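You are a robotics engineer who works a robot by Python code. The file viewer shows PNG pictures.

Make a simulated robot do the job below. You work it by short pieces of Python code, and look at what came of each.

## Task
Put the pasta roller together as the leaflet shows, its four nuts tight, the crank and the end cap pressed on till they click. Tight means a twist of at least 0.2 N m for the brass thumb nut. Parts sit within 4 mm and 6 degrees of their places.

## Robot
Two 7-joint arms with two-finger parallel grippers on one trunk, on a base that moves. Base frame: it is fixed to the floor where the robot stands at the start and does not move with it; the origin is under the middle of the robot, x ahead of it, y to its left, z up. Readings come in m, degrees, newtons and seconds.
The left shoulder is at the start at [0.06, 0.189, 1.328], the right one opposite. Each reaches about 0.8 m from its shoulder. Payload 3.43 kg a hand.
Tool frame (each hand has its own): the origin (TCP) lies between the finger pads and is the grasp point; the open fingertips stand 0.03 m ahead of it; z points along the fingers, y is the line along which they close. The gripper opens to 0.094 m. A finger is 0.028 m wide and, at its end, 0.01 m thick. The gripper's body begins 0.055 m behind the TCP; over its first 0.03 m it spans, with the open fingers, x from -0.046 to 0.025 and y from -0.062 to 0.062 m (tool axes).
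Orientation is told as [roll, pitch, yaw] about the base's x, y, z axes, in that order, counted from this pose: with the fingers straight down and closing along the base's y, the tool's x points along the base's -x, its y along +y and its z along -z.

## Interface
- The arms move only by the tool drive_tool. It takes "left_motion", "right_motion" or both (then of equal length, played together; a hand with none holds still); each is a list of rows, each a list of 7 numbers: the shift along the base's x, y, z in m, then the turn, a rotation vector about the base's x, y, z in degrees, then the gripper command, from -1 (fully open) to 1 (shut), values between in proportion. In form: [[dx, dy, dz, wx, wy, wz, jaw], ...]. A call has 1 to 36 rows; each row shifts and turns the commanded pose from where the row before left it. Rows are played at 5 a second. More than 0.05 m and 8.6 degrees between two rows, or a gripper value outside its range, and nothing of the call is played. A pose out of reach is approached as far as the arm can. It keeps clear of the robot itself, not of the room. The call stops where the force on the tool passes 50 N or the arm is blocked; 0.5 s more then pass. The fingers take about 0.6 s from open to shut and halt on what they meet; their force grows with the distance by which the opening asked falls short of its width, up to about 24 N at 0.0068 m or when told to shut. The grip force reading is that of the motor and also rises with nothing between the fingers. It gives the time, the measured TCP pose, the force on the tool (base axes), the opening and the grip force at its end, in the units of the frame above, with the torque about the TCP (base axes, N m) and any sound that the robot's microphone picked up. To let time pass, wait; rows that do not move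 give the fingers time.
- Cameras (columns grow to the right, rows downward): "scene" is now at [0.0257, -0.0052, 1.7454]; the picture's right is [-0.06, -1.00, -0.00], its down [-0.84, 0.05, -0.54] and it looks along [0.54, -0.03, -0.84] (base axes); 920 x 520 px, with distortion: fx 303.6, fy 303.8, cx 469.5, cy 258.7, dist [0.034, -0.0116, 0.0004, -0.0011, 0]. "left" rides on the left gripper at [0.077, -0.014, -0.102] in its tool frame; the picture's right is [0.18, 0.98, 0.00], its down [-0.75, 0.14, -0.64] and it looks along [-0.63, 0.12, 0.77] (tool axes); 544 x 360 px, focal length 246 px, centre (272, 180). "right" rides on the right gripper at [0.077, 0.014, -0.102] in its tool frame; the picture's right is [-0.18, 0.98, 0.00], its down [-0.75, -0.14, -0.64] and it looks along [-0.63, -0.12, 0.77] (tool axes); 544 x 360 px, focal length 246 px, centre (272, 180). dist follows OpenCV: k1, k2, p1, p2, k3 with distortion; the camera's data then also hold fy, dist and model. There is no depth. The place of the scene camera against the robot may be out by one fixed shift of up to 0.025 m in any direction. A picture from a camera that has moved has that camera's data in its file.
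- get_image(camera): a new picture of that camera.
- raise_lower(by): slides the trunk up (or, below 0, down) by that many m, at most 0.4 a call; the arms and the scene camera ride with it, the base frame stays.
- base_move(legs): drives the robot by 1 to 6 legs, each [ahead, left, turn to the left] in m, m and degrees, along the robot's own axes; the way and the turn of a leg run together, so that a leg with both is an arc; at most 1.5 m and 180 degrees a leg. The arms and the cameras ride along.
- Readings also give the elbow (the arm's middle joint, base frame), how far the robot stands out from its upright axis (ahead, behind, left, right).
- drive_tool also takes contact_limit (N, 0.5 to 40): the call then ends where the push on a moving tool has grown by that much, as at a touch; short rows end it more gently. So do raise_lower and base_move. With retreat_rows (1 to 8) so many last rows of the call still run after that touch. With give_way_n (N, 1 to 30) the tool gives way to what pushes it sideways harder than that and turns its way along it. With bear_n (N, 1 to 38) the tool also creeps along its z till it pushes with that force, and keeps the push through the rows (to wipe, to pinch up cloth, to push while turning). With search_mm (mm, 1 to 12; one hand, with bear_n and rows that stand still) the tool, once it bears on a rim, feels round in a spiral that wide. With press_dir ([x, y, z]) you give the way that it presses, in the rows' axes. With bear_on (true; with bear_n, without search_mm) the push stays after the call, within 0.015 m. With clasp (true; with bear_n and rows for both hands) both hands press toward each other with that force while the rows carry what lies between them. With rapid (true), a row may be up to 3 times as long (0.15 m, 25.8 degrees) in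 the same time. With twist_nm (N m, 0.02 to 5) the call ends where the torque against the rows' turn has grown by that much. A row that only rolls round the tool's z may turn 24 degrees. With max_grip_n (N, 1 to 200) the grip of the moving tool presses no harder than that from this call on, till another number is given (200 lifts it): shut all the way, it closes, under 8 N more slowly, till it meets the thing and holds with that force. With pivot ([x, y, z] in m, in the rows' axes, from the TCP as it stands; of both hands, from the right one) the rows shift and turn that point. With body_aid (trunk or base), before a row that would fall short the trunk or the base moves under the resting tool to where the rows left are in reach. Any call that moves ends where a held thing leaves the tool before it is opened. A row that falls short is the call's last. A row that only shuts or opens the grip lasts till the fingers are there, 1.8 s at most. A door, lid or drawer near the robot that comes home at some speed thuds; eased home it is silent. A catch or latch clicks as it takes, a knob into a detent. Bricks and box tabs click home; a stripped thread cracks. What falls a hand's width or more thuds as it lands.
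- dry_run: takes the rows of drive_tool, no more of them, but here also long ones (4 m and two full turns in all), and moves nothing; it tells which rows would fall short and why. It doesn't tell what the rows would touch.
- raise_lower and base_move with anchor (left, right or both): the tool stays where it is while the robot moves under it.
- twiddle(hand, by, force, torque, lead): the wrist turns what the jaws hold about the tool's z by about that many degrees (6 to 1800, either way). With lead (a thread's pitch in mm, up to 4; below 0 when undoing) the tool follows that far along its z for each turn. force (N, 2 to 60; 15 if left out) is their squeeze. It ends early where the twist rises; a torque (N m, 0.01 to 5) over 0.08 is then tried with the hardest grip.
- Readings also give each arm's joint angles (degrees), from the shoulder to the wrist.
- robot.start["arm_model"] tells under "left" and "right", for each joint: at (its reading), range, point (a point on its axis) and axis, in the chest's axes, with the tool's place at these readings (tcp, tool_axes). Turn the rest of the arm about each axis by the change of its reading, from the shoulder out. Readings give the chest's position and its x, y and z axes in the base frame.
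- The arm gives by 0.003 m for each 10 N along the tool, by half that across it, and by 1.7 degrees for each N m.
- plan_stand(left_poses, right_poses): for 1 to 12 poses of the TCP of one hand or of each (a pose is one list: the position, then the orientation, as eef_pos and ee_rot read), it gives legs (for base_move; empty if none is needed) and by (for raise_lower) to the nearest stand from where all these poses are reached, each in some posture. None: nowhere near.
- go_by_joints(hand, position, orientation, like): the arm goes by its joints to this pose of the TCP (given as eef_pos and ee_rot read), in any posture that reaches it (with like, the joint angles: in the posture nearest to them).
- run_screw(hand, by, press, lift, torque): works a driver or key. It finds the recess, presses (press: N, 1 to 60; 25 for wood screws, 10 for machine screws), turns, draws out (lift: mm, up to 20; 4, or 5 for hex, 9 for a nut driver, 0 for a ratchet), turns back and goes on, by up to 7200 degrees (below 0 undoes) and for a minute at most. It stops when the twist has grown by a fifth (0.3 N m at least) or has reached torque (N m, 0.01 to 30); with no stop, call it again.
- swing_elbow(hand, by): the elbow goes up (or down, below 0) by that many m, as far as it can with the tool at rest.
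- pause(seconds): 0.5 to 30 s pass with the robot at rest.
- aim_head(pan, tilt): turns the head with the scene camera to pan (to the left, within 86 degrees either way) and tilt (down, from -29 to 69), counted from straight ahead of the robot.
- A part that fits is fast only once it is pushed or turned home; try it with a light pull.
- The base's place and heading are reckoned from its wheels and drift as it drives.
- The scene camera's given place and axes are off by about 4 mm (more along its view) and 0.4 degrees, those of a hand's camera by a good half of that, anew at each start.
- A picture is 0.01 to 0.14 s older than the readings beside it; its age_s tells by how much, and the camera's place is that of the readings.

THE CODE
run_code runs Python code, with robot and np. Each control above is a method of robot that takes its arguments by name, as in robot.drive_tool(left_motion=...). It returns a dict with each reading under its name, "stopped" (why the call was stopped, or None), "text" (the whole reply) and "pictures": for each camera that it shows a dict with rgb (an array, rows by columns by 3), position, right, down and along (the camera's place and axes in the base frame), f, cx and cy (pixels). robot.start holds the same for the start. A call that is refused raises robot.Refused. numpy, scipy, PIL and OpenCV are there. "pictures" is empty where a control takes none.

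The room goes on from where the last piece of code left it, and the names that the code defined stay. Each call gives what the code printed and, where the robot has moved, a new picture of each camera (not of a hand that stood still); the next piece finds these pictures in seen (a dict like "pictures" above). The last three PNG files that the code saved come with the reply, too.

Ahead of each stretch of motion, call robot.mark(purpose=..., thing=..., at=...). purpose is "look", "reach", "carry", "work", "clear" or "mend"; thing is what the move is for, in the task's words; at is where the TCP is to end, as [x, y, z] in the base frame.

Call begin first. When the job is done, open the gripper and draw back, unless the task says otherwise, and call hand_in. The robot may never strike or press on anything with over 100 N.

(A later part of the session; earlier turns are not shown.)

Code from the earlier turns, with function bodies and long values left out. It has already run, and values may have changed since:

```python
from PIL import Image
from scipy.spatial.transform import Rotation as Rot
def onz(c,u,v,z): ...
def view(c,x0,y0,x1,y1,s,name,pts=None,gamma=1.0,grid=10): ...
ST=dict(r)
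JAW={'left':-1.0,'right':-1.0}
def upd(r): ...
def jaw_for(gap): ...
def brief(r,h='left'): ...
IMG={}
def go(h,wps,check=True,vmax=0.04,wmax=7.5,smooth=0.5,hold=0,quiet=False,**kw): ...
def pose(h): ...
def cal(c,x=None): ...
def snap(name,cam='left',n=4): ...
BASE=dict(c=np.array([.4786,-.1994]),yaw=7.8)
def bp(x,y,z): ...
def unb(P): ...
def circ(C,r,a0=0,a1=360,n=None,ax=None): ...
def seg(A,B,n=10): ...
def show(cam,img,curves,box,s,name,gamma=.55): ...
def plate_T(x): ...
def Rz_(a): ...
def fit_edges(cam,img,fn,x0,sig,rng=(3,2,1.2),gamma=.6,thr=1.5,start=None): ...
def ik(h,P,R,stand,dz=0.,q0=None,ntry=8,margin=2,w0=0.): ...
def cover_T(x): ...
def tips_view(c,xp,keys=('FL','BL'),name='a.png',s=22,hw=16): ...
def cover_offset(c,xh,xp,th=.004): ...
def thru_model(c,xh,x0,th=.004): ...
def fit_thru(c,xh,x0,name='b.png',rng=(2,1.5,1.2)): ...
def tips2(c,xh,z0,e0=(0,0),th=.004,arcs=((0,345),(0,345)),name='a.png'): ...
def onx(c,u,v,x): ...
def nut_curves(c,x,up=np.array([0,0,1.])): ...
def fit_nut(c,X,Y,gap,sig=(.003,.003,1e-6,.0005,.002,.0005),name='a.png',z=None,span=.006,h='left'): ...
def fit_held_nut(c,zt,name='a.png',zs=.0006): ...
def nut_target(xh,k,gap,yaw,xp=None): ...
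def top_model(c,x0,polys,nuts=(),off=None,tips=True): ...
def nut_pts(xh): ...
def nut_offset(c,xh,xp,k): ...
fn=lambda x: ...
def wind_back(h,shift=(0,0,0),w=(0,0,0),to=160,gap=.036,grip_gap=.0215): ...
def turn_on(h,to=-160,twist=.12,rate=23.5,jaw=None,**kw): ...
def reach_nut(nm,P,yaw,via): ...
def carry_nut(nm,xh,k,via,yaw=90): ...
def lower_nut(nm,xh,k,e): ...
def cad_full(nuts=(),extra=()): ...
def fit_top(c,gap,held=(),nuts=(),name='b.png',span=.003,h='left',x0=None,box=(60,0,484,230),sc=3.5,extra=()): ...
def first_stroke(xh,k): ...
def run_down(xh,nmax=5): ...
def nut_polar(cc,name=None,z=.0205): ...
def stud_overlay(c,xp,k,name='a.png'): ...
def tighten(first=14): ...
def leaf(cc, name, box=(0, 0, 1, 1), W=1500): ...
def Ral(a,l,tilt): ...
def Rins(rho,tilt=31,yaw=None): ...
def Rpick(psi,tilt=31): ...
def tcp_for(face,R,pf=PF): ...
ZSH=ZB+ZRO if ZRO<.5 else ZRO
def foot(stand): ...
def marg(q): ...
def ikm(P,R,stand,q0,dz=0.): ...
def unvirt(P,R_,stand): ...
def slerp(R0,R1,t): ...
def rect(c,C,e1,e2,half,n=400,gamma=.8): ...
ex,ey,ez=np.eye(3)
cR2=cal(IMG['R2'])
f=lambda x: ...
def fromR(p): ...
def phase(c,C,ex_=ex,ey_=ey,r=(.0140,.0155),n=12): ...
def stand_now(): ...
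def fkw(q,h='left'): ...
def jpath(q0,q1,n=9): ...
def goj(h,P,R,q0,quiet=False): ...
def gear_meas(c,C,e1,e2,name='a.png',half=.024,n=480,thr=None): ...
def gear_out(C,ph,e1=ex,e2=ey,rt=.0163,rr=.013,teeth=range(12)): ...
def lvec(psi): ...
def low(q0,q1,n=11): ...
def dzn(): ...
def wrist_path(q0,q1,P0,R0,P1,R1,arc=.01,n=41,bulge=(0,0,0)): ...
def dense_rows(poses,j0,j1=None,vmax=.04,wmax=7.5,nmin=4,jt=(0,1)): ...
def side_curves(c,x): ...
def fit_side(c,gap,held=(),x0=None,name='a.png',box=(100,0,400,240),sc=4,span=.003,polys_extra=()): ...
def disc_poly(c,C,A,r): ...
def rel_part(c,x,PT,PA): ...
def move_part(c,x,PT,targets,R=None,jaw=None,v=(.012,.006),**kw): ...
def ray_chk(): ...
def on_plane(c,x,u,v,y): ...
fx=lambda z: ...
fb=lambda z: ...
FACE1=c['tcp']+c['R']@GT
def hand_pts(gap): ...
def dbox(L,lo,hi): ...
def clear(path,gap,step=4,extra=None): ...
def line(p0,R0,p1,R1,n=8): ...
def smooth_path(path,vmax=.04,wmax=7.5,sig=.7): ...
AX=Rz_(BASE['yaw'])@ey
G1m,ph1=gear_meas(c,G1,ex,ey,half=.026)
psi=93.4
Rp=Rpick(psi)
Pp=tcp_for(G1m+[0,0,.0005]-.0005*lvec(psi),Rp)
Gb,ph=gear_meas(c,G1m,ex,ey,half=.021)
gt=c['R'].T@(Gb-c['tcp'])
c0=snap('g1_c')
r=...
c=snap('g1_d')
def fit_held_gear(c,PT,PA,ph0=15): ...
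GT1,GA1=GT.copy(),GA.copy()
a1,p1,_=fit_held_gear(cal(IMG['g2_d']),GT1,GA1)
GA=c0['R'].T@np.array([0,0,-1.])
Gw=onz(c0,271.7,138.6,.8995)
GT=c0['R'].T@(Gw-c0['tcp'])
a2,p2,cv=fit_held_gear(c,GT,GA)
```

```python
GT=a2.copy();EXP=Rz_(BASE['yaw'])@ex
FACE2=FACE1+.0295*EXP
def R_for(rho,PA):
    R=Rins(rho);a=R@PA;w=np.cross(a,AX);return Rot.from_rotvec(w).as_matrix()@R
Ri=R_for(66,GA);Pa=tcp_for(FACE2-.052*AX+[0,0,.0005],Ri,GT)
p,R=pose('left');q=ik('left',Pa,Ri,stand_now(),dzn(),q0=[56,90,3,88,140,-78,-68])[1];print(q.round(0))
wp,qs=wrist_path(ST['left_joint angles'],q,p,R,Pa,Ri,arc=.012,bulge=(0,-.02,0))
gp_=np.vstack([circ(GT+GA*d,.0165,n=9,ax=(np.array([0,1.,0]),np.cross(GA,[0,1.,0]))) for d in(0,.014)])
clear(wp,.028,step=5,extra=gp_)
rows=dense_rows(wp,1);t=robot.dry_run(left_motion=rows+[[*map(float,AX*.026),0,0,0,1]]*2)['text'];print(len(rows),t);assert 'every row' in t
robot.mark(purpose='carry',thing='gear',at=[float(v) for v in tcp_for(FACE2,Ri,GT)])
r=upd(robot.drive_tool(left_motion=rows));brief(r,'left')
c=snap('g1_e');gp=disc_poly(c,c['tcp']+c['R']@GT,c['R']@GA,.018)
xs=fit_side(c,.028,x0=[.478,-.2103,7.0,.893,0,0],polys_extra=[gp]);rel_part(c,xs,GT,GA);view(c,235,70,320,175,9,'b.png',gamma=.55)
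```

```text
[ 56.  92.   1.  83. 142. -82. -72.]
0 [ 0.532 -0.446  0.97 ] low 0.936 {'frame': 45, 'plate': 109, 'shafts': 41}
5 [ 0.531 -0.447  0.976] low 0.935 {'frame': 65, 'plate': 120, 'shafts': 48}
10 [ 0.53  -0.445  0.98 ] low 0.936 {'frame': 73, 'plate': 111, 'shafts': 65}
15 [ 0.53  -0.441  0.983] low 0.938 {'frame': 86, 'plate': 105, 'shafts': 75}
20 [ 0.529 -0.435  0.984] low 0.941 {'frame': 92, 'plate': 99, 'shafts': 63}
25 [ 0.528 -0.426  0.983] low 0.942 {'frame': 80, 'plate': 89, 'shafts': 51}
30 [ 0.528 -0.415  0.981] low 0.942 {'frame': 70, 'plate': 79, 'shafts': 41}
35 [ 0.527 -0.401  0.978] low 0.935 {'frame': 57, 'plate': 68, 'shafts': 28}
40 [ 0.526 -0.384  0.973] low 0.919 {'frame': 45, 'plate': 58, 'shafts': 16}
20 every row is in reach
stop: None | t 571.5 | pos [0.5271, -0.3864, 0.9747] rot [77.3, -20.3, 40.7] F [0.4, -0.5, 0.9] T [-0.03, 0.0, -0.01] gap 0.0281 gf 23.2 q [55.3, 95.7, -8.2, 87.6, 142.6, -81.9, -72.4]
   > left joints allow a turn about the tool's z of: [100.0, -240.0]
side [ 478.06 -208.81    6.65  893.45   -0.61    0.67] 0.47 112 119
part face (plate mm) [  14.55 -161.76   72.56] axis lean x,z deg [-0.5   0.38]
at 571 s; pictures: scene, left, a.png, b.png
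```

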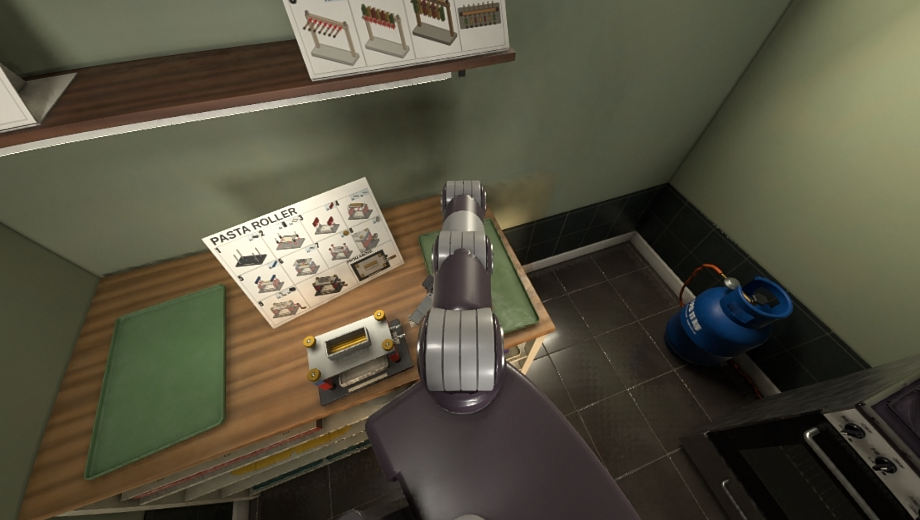

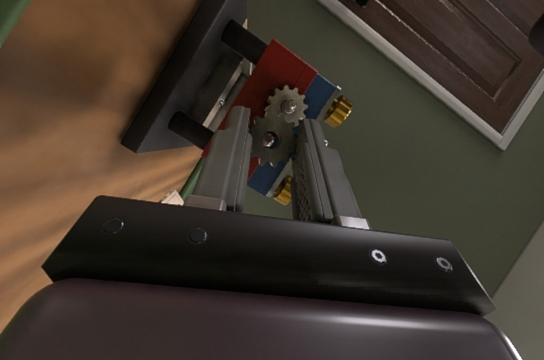

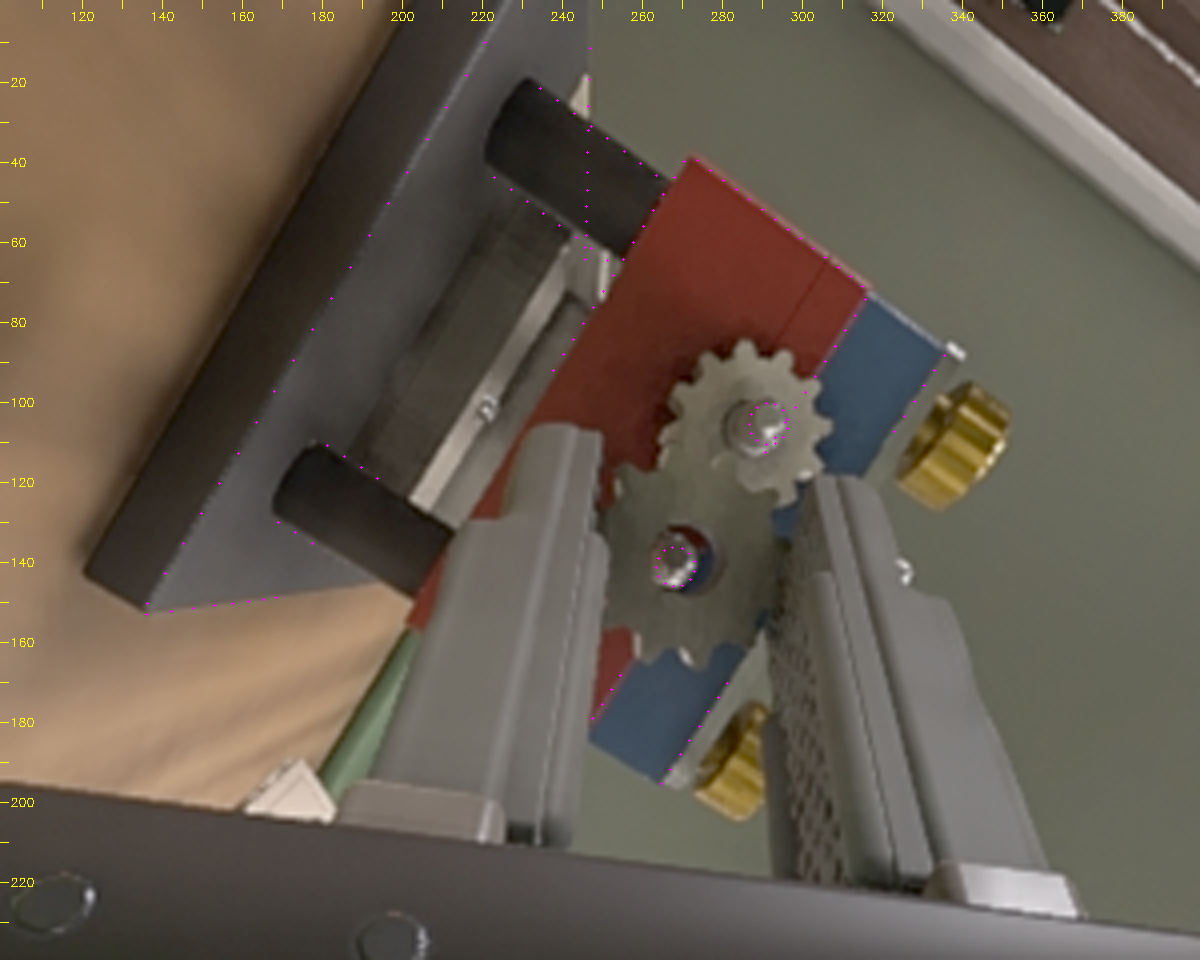

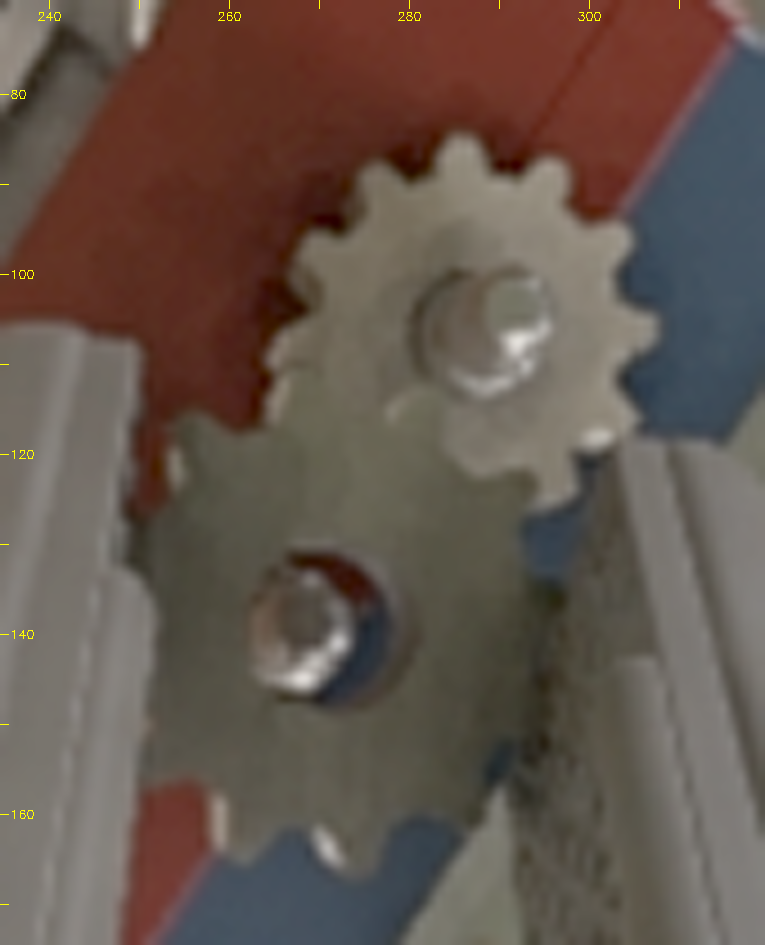

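```python
T2=on_plane(c,xs,268.5,138.3,-.127);F2=on_plane(c,xs,271.7,138.6,-.1618);pf,_=rel_part(c,xs,GT,GA);print(T2*1e3,F2*1e3)
tx,tz=T2[0]+pf[0]-F2[0],T2[2]+pf[2]-F2[2]
r=move_part(c,xs,GT,[(tx,-.150,tz),(tx,-.132,tz)],contact_limit=4)
c=snap('g1_f');gp=disc_poly(c,c['tcp']+c['R']@GT,c['R']@GA,.018)
xs=fit_side(c,.028,x0=xs,polys_extra=[gp]);pf,_=rel_part(c,xs,GT,GA);view(c,235,70,320,175,9,'b.png',gamma=.55)
view(c,250,118,294,160,20,'c.png',gamma=.5)
```

```text
part face (plate mm) [  14.55 -161.76   72.56] axis lean x,z deg [-0.5   0.38]
[  13.2527 -127.       73.5153] [  14.3783 -161.8      72.4091]
stop: None | t 573.2 | pos [0.5237, -0.3569, 0.9744] rot [77.2, -20.4, 40.8] F [0.3, -0.5, 0.1] T [0.01, 0.0, -0.01] gap 0.0281 gf 24.1 q [59.6, 94.4, -6.8, 90.0, 138.2, -79.7, -70.9]
   > left joints allow a turn about the tool's z of: [100.0, -240.0]
side [ 478.55 -209.03    6.58  893.68   -0.51    0.75] 0.54 110 123
part face (plate mm) [  13.55 -132.61   73.73] axis lean x,z deg [-0.68  0.2 ]
at 573 s; pictures: scene, left, a.png, b.png, c.png
```

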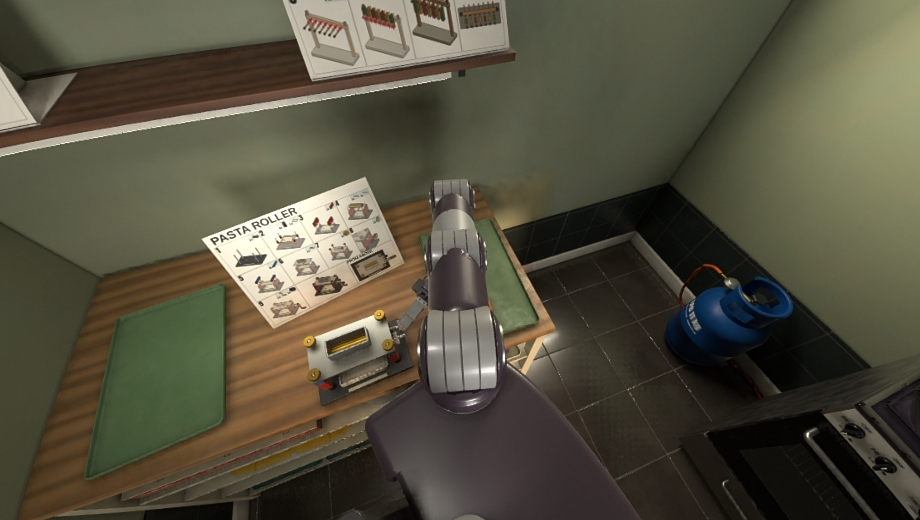

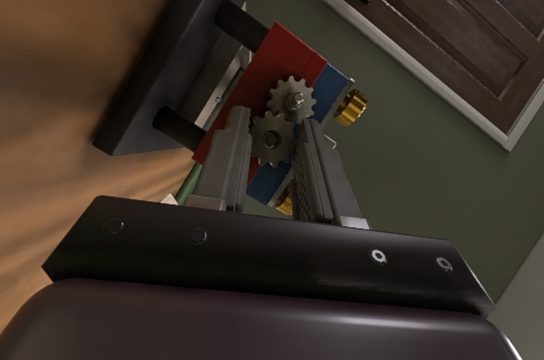

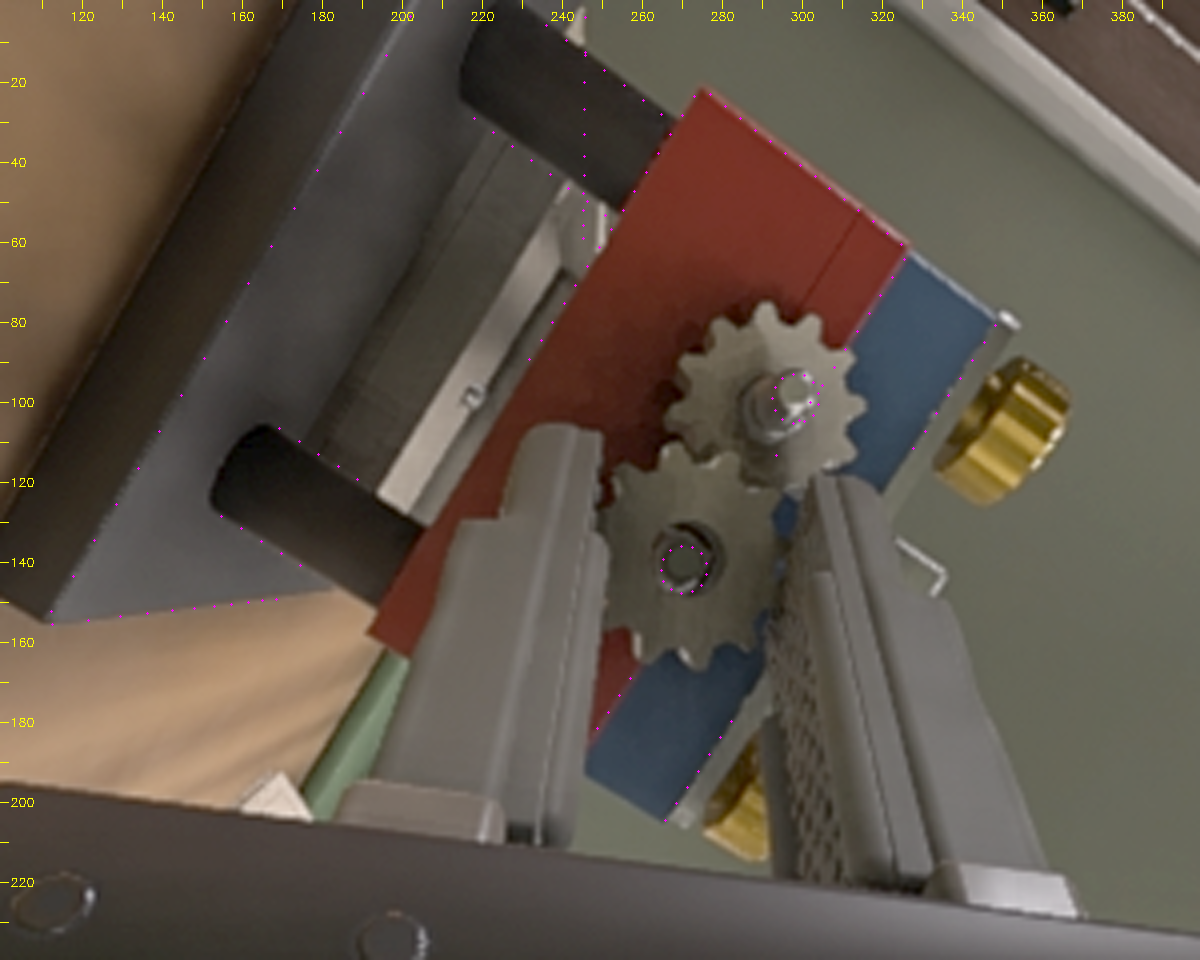

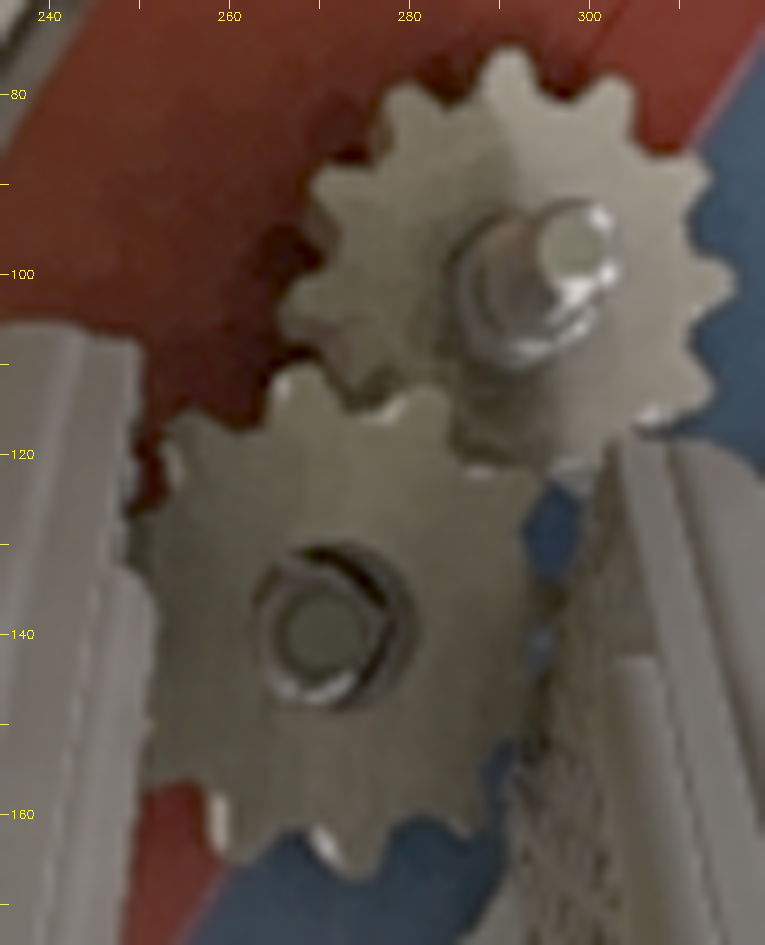

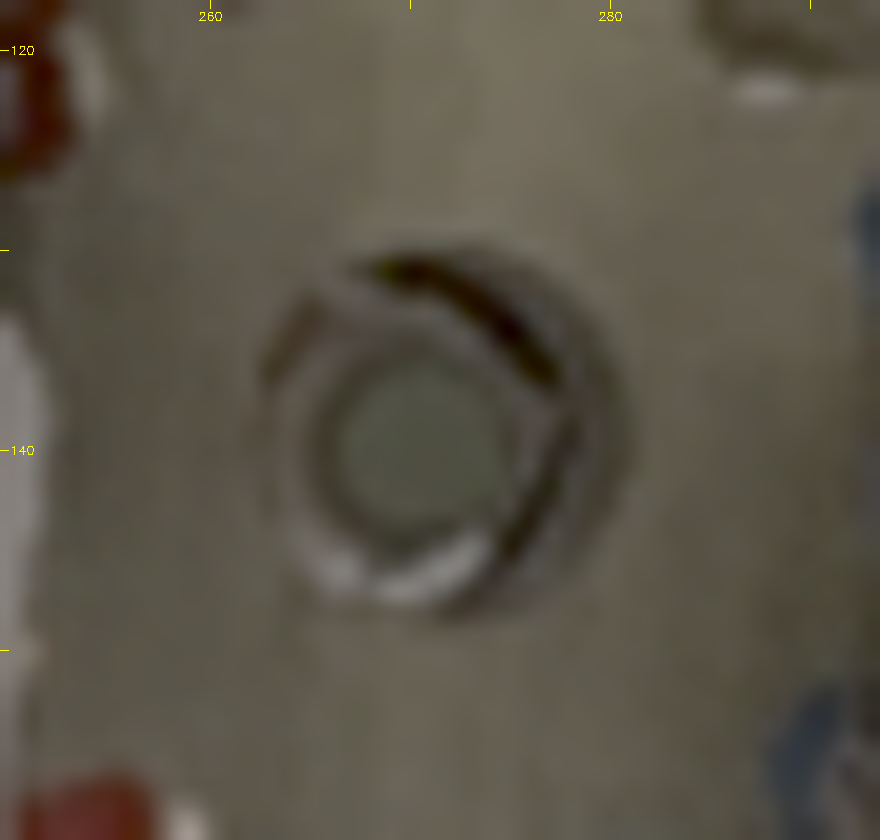

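```python
O,Rp_=plate_T(xs)
T2=on_plane(c,xs,270.2,139.7,-.127);F2=on_plane(c,xs,271.7,138.9,pf[1]);d=T2-F2;print(T2*1e3,F2*1e3,d*1e3)
C1=O+Rp_@on_plane(c,xs,292.3,101.8,-.1085);print('front gear phase',phase(c,C1,Rp_[:,0],Rp_[:,2]))
e1=Rp_.T@c['R'][:,1];print('held teeth phase',(np.degrees(np.arctan2(e1[2],e1[0]))+15.3)%30,(np.degrees(np.arctan2(e1[2],e1[0]))-15.3)%30)
O,Rp_=plate_T([*xs[:4],0,0]);Rp_=Rz_(7.0)
robot.mark(purpose='work',thing='gear',at=[float(v) for v in pose('left')[0]+Rp_@[d[0],.024,d[2]]])
rows=[[*map(float,Rp_@v),0,0,0,1] for v in [(d[0],.0015,d[2]),(0,.0025,0)]+[(0,.003,0)]*6+[(0,.0015,0)]*5]
p0=pose('left')[0]
r=upd(robot.drive_tool(left_motion=rows,contact_limit=4.5));brief(r,'left');print('went',Rp_.T@(pose('left')[0]-p0)*1e3)
c=snap('g1_g');gp=disc_poly(c,c['tcp']+c['R']@GT,c['R']@GA,.018)
xs=fit_side(c,.028,x0=xs,polys_extra=[gp]);rel_part(c,xs,GT,GA);view(c,235,60,335,175,8,'b.png',gamma=.55)
```

```text
[  14.0398 -127.       73.6826] [  13.5158 -132.6124   73.6809] [0.524  5.6124 0.0017]
front gear phase 7.449512086691616
held teeth phase 9.968363499589998 9.36836349958999
stop: stopped in row 5 (left hand): the force on the tool changed by as much as was asked; the commanded pose now lies on the row's line, as far along as the tool got | t 574.8 | pos [0.5221, -0.3484, 0.974] rot [77.3, -20.4, 40.8] F [-0.3, -0.2, 1.0] T [0.04, 0.01, 0.01] gap 0.0281 gf 24.2 q [60.8, 94.4, -6.5, 90.0, 137.0, -79.6, -70.7]
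   > left joints allow a turn about the tool's z of: [100.0, -240.0]
   > stopped in row 5 (left hand): the force on the tool changed by as much as was asked; the commanded pose now lies on the row's line, as far along as the tool got
went [-0.4337  9.0664 -0.2474]
side [ 478.24 -209.5     6.1   892.89   -1.35    0.57] 0.52 108 122
part face (plate mm) [  14.55 -124.09   72.54] axis lean x,z deg [-1.18  1.21]
at 575 s; pictures: scene, left, a.png, b.png
```

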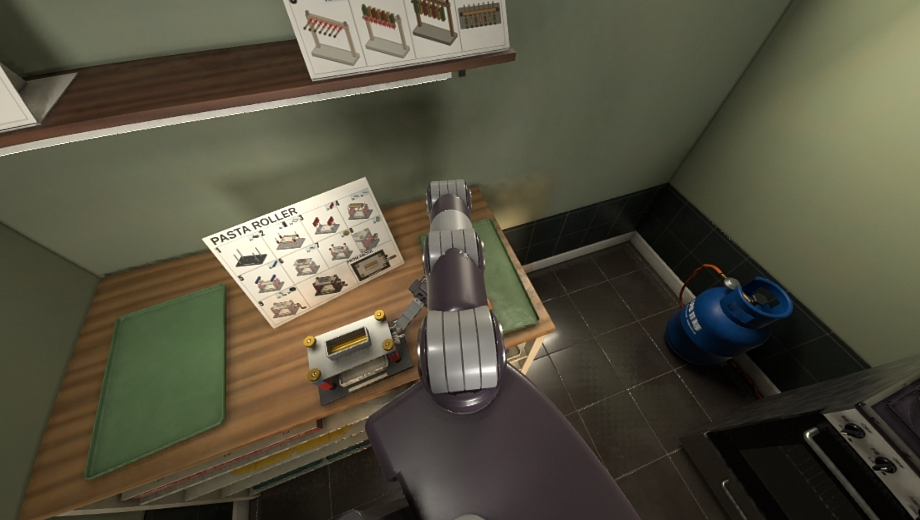

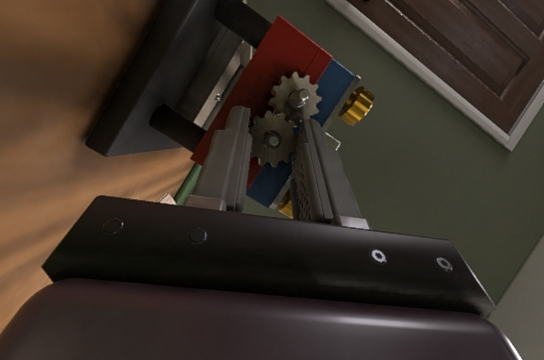

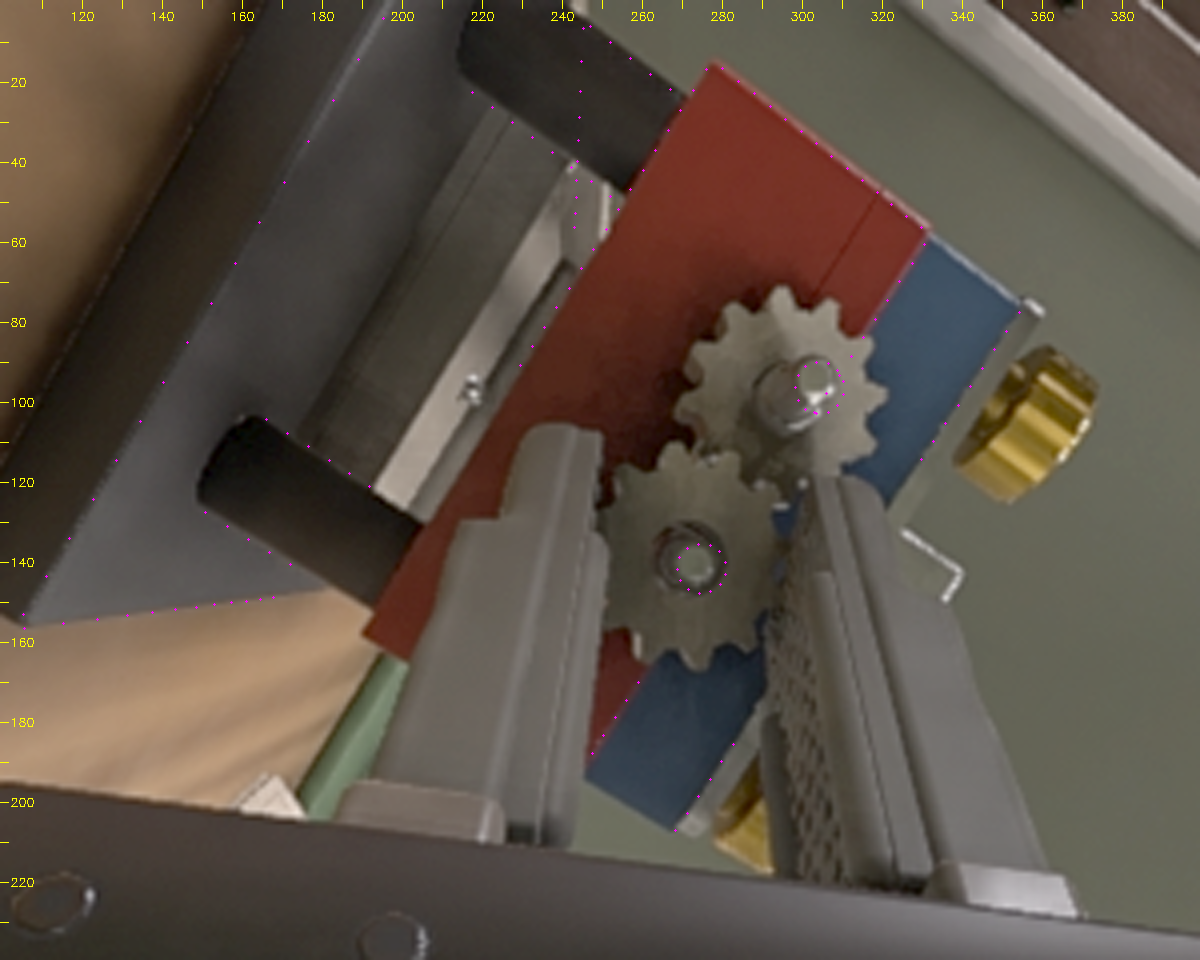

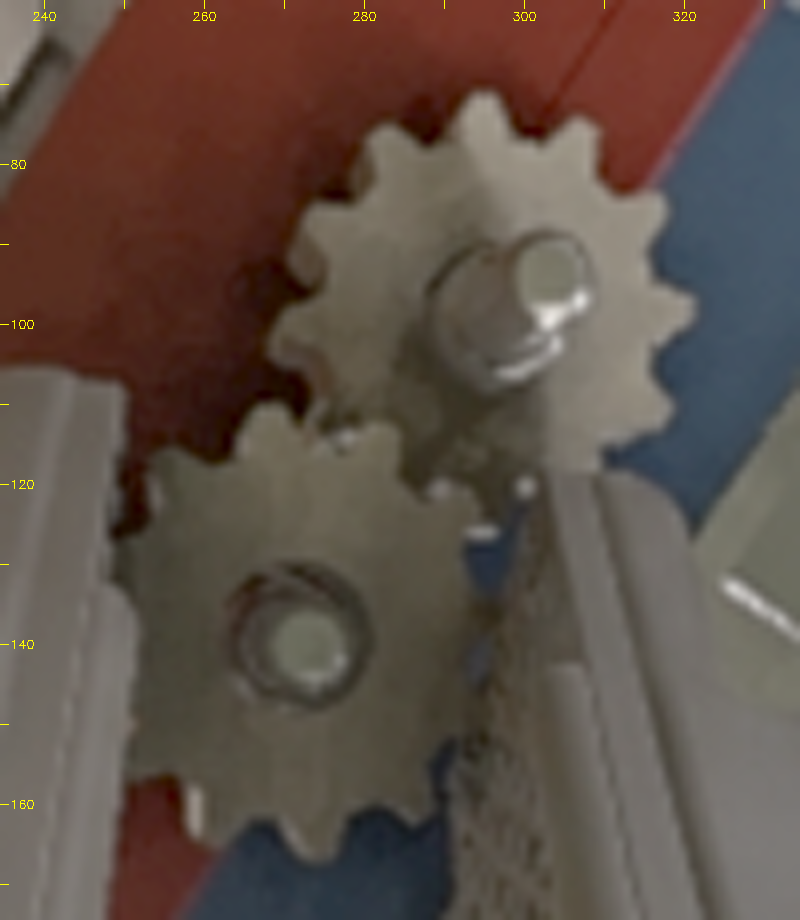

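```python
for y in(-.124,-.127): print(y,(on_plane(c,xs,272.9,139.9,y)-on_plane(c,xs,271.7,138.9,-.124))*1e3)
rows=[[*map(float,Rp_@v),0,0,0,1] for v in [(.001,0,.0003),(0,.001,0),(0,.002,0)]+[(0,.0028,0)]*4+[(0,.0015,0)]*4]
p0=pose('left')[0]
r=upd(robot.drive_tool(left_motion=rows,contact_limit=5));brief(r,'left');print('went',Rp_.T@(pose('left')[0]-p0)*1e3)
c=snap('g1_h');gp=disc_poly(c,c['tcp']+c['R']@GT,c['R']@GA,.018)
xs=fit_side(c,.028,x0=xs,polys_extra=[gp]);rel_part(c,xs,GT,GA);view(c,235,55,340,175,8,'b.png',gamma=.55)
```

```text
-0.124 [0.0877 0.     0.8984]
-0.127 [ 0.3114 -3.      0.5625]
stop: stopped in row 11 (left hand): the force on the tool changed by as much as was asked; the commanded pose now lies on the row's line, as far along as the tool got | t 577.5 | pos [0.5214, -0.3336, 0.9749] rot [77.2, -20.4, 40.9] F [-0.3, -2.1, -0.2] T [0.0, 0.02, 0.04] gap 0.0281 gf 23.7 q [63.3, 93.8, -5.8, 90.8, 134.5, -78.9, -70.1]
   > left joints allow a turn about the tool's z of: [100.0, -240.0]
   > stopped in row 11 (left hand): the force on the tool changed by as much as was asked; the commanded pose now lies on the row's line, as far along as the tool got
went [ 2.1995 15.3184  0.2441]
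side [ 480.42 -209.13    5.43  891.79   -1.93    0.36] 0.5 107 121
part face (plate mm) [  15.76 -109.5    73.08] axis lean x,z deg [-1.91  1.88]
at 578 s; pictures: scene, left, a.png, b.png
```

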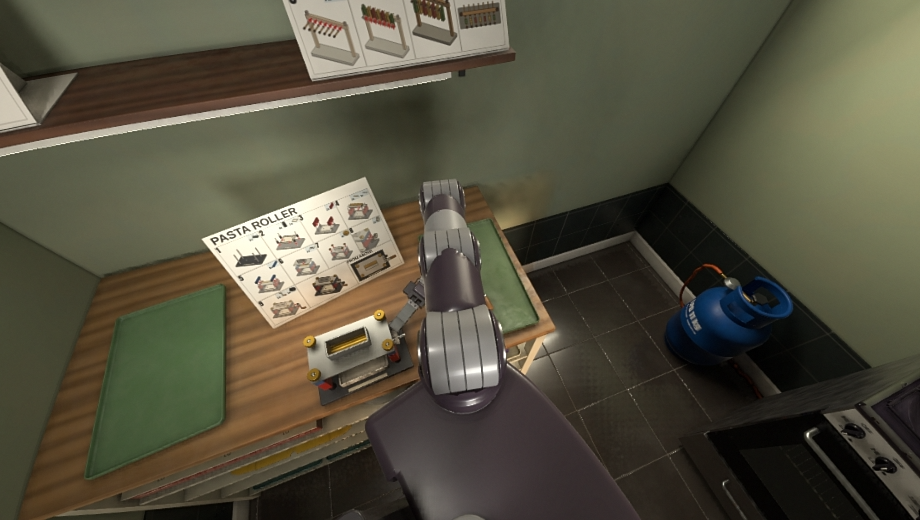

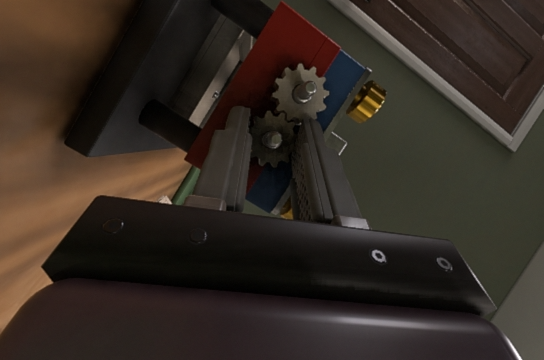

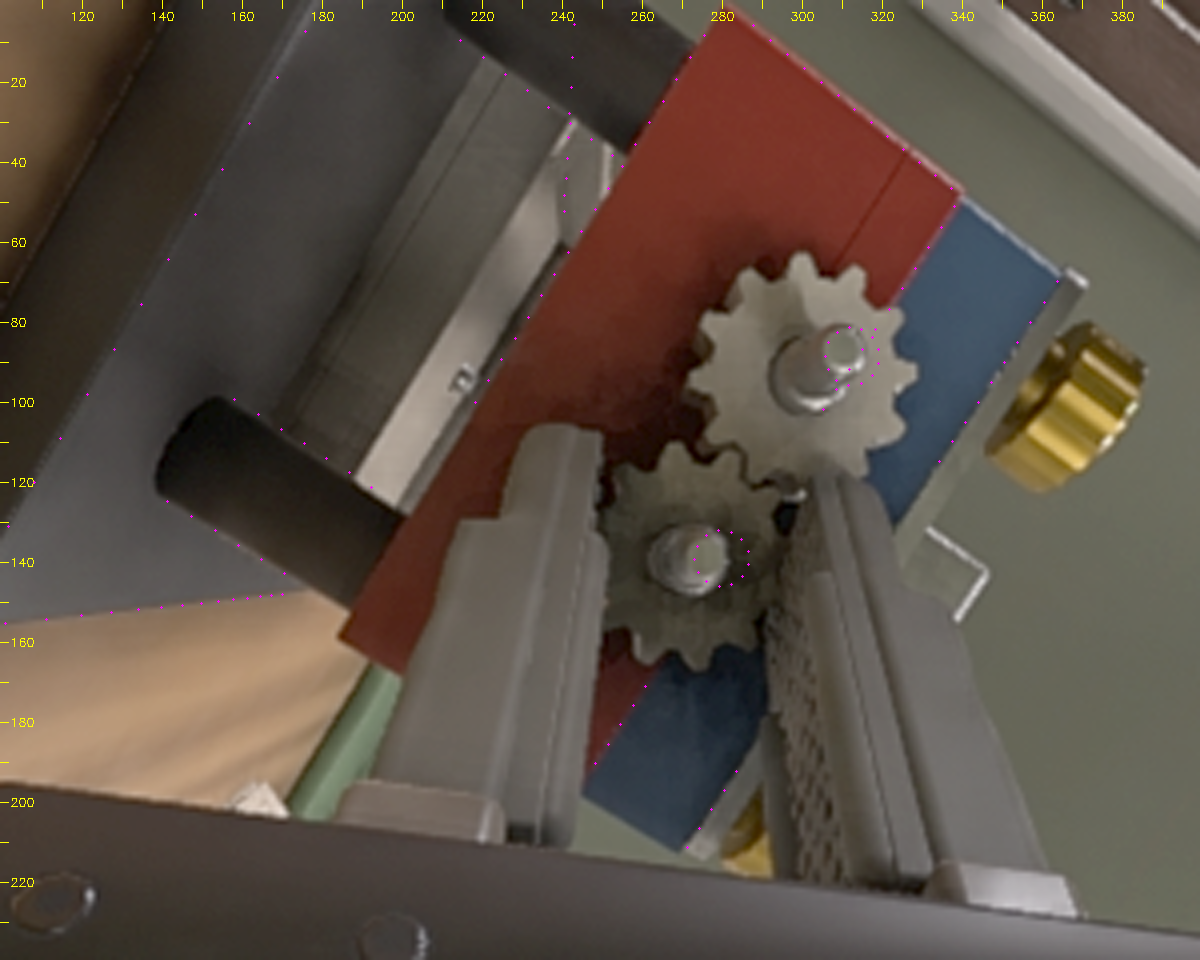

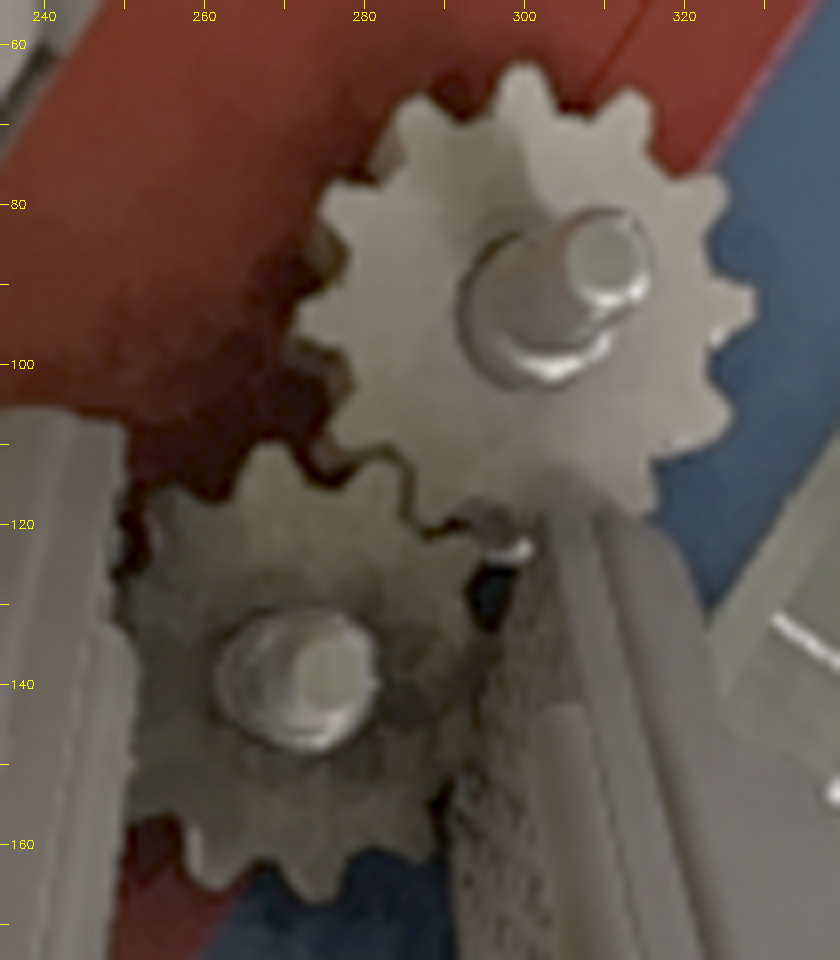

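```python
FACE2=c['tcp']+c['R']@GT;print(FACE2,FACE1,Rz_(7.05).T@(FACE2-FACE1)*1e3)
p,R=pose('left');robot.mark(purpose='clear',thing='gear',at=[float(v) for v in p-AX*.04])
J=jaw_for(.040)
r=upd(robot.drive_tool(left_motion=[[0,0,0,0,0,0,jaw_for(.039)]]+[[*map(float,-AX*d),0,0,0,J] for d in(.007,.015,.013,.005)]));JAW['left']=J;brief(r,'left')
c=snap('g1_i');xs=fit_side(c,.040,x0=[.478,-.2095,6.8,.893,-.5,.5],name='b.png')
O,Rp_=plate_T(xs)
Image.fromarray(rect(c,O+Rp_@[0,-.1085,.0745],Rp_[:,0],Rp_[:,2],.04,900,gamma=.55)).save('a.png')
```

```text
[ 0.5069 -0.3141  0.9683] [ 0.4758 -0.3176  0.9669] [31.3196 -0.3373  1.358 ]
stop: None | t 579.2 | pos [0.5257, -0.3715, 0.9752] rot [77.4, -20.3, 40.5] F [-0.6, -0.4, 0.1] T [-0.03, 0.04, 0.01] gap 0.0402 gf 0.2 q [57.3, 94.3, -6.2, 88.2, 140.4, -81.0, -71.6]
   > left joints allow a turn about the tool's z of: [100.0, -240.0]
side [ 479.55 -209.17    5.96  893.37   -1.08    0.63] 0.52 116 130
at 579 s; pictures: scene, left, b.png, a.png
```

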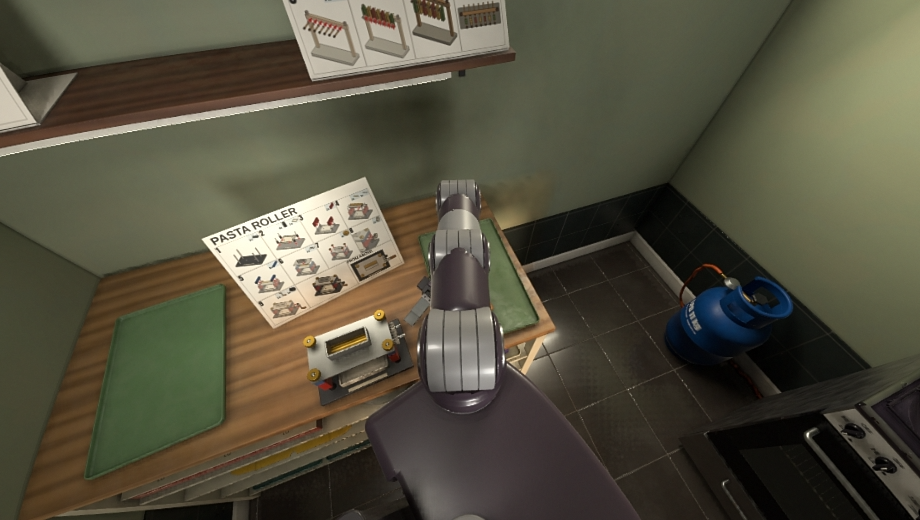

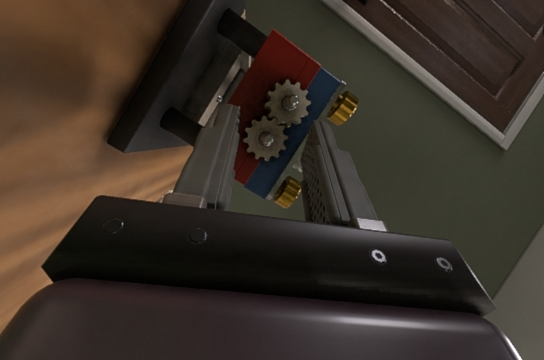

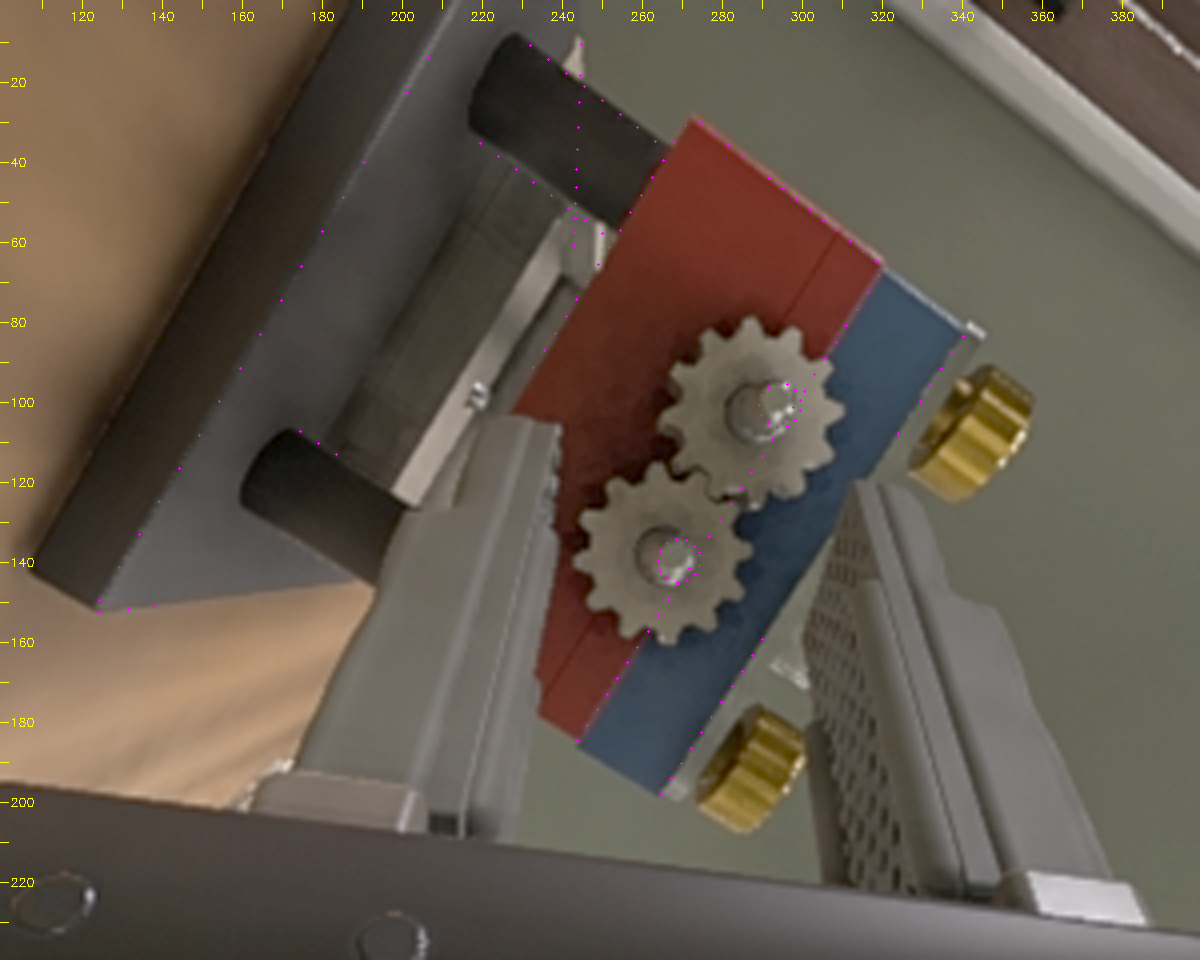

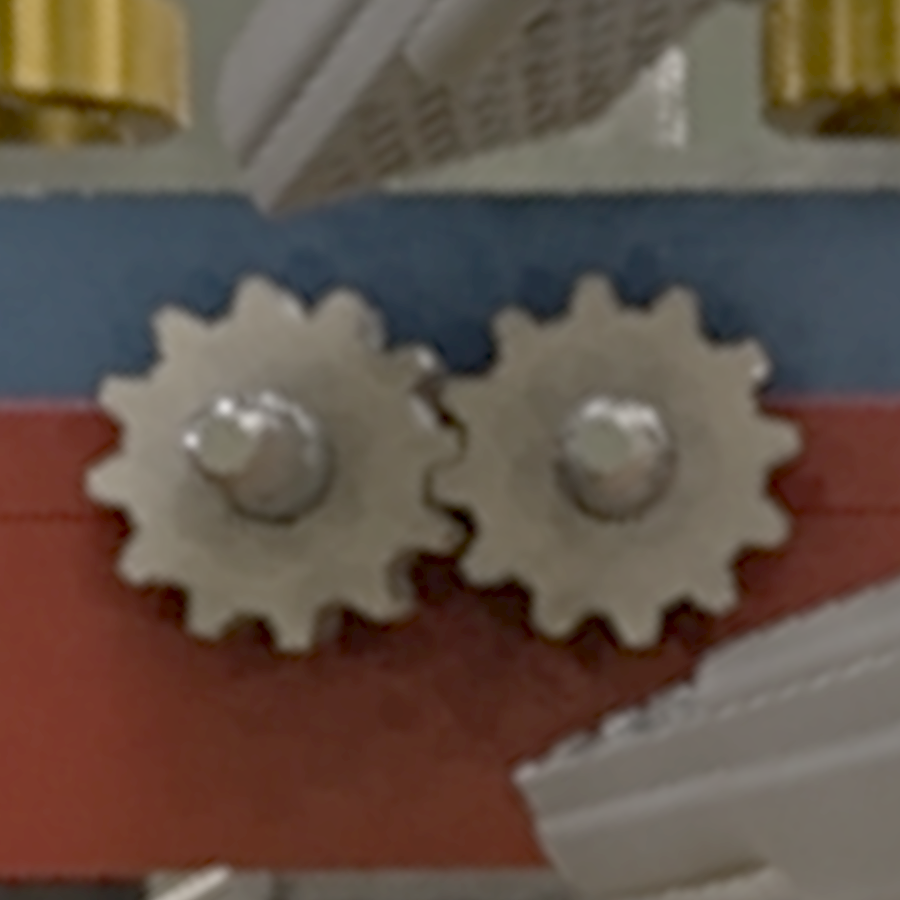

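```python
ca=cal(IMG['g1_a']);cd=cal(IMG['g1_d'])
Image.fromarray(np.hstack([rect(ca,[.555,-.535,.8955],ex,ey,.05,700,.7),rect(cR2,[.555,-.545,.8955],ex,ey,.055,700,.7)])).save('a.png')
cA=cal(IMG['g2_a']);cR1=cal(IMG['R1'])
Image.fromarray(np.hstack([rect(cA,[.545,-.58,.8955],ex,ey,.05,700,.7),rect(cR1,[.555,-.545,.8955],ex,ey,.055,700,.7)])).save('b.png')
view(ca,190,0,410,90,7,'c.png',gamma=.6)
```

```text
at 579 s; pictures: a.png, b.png, c.png
```

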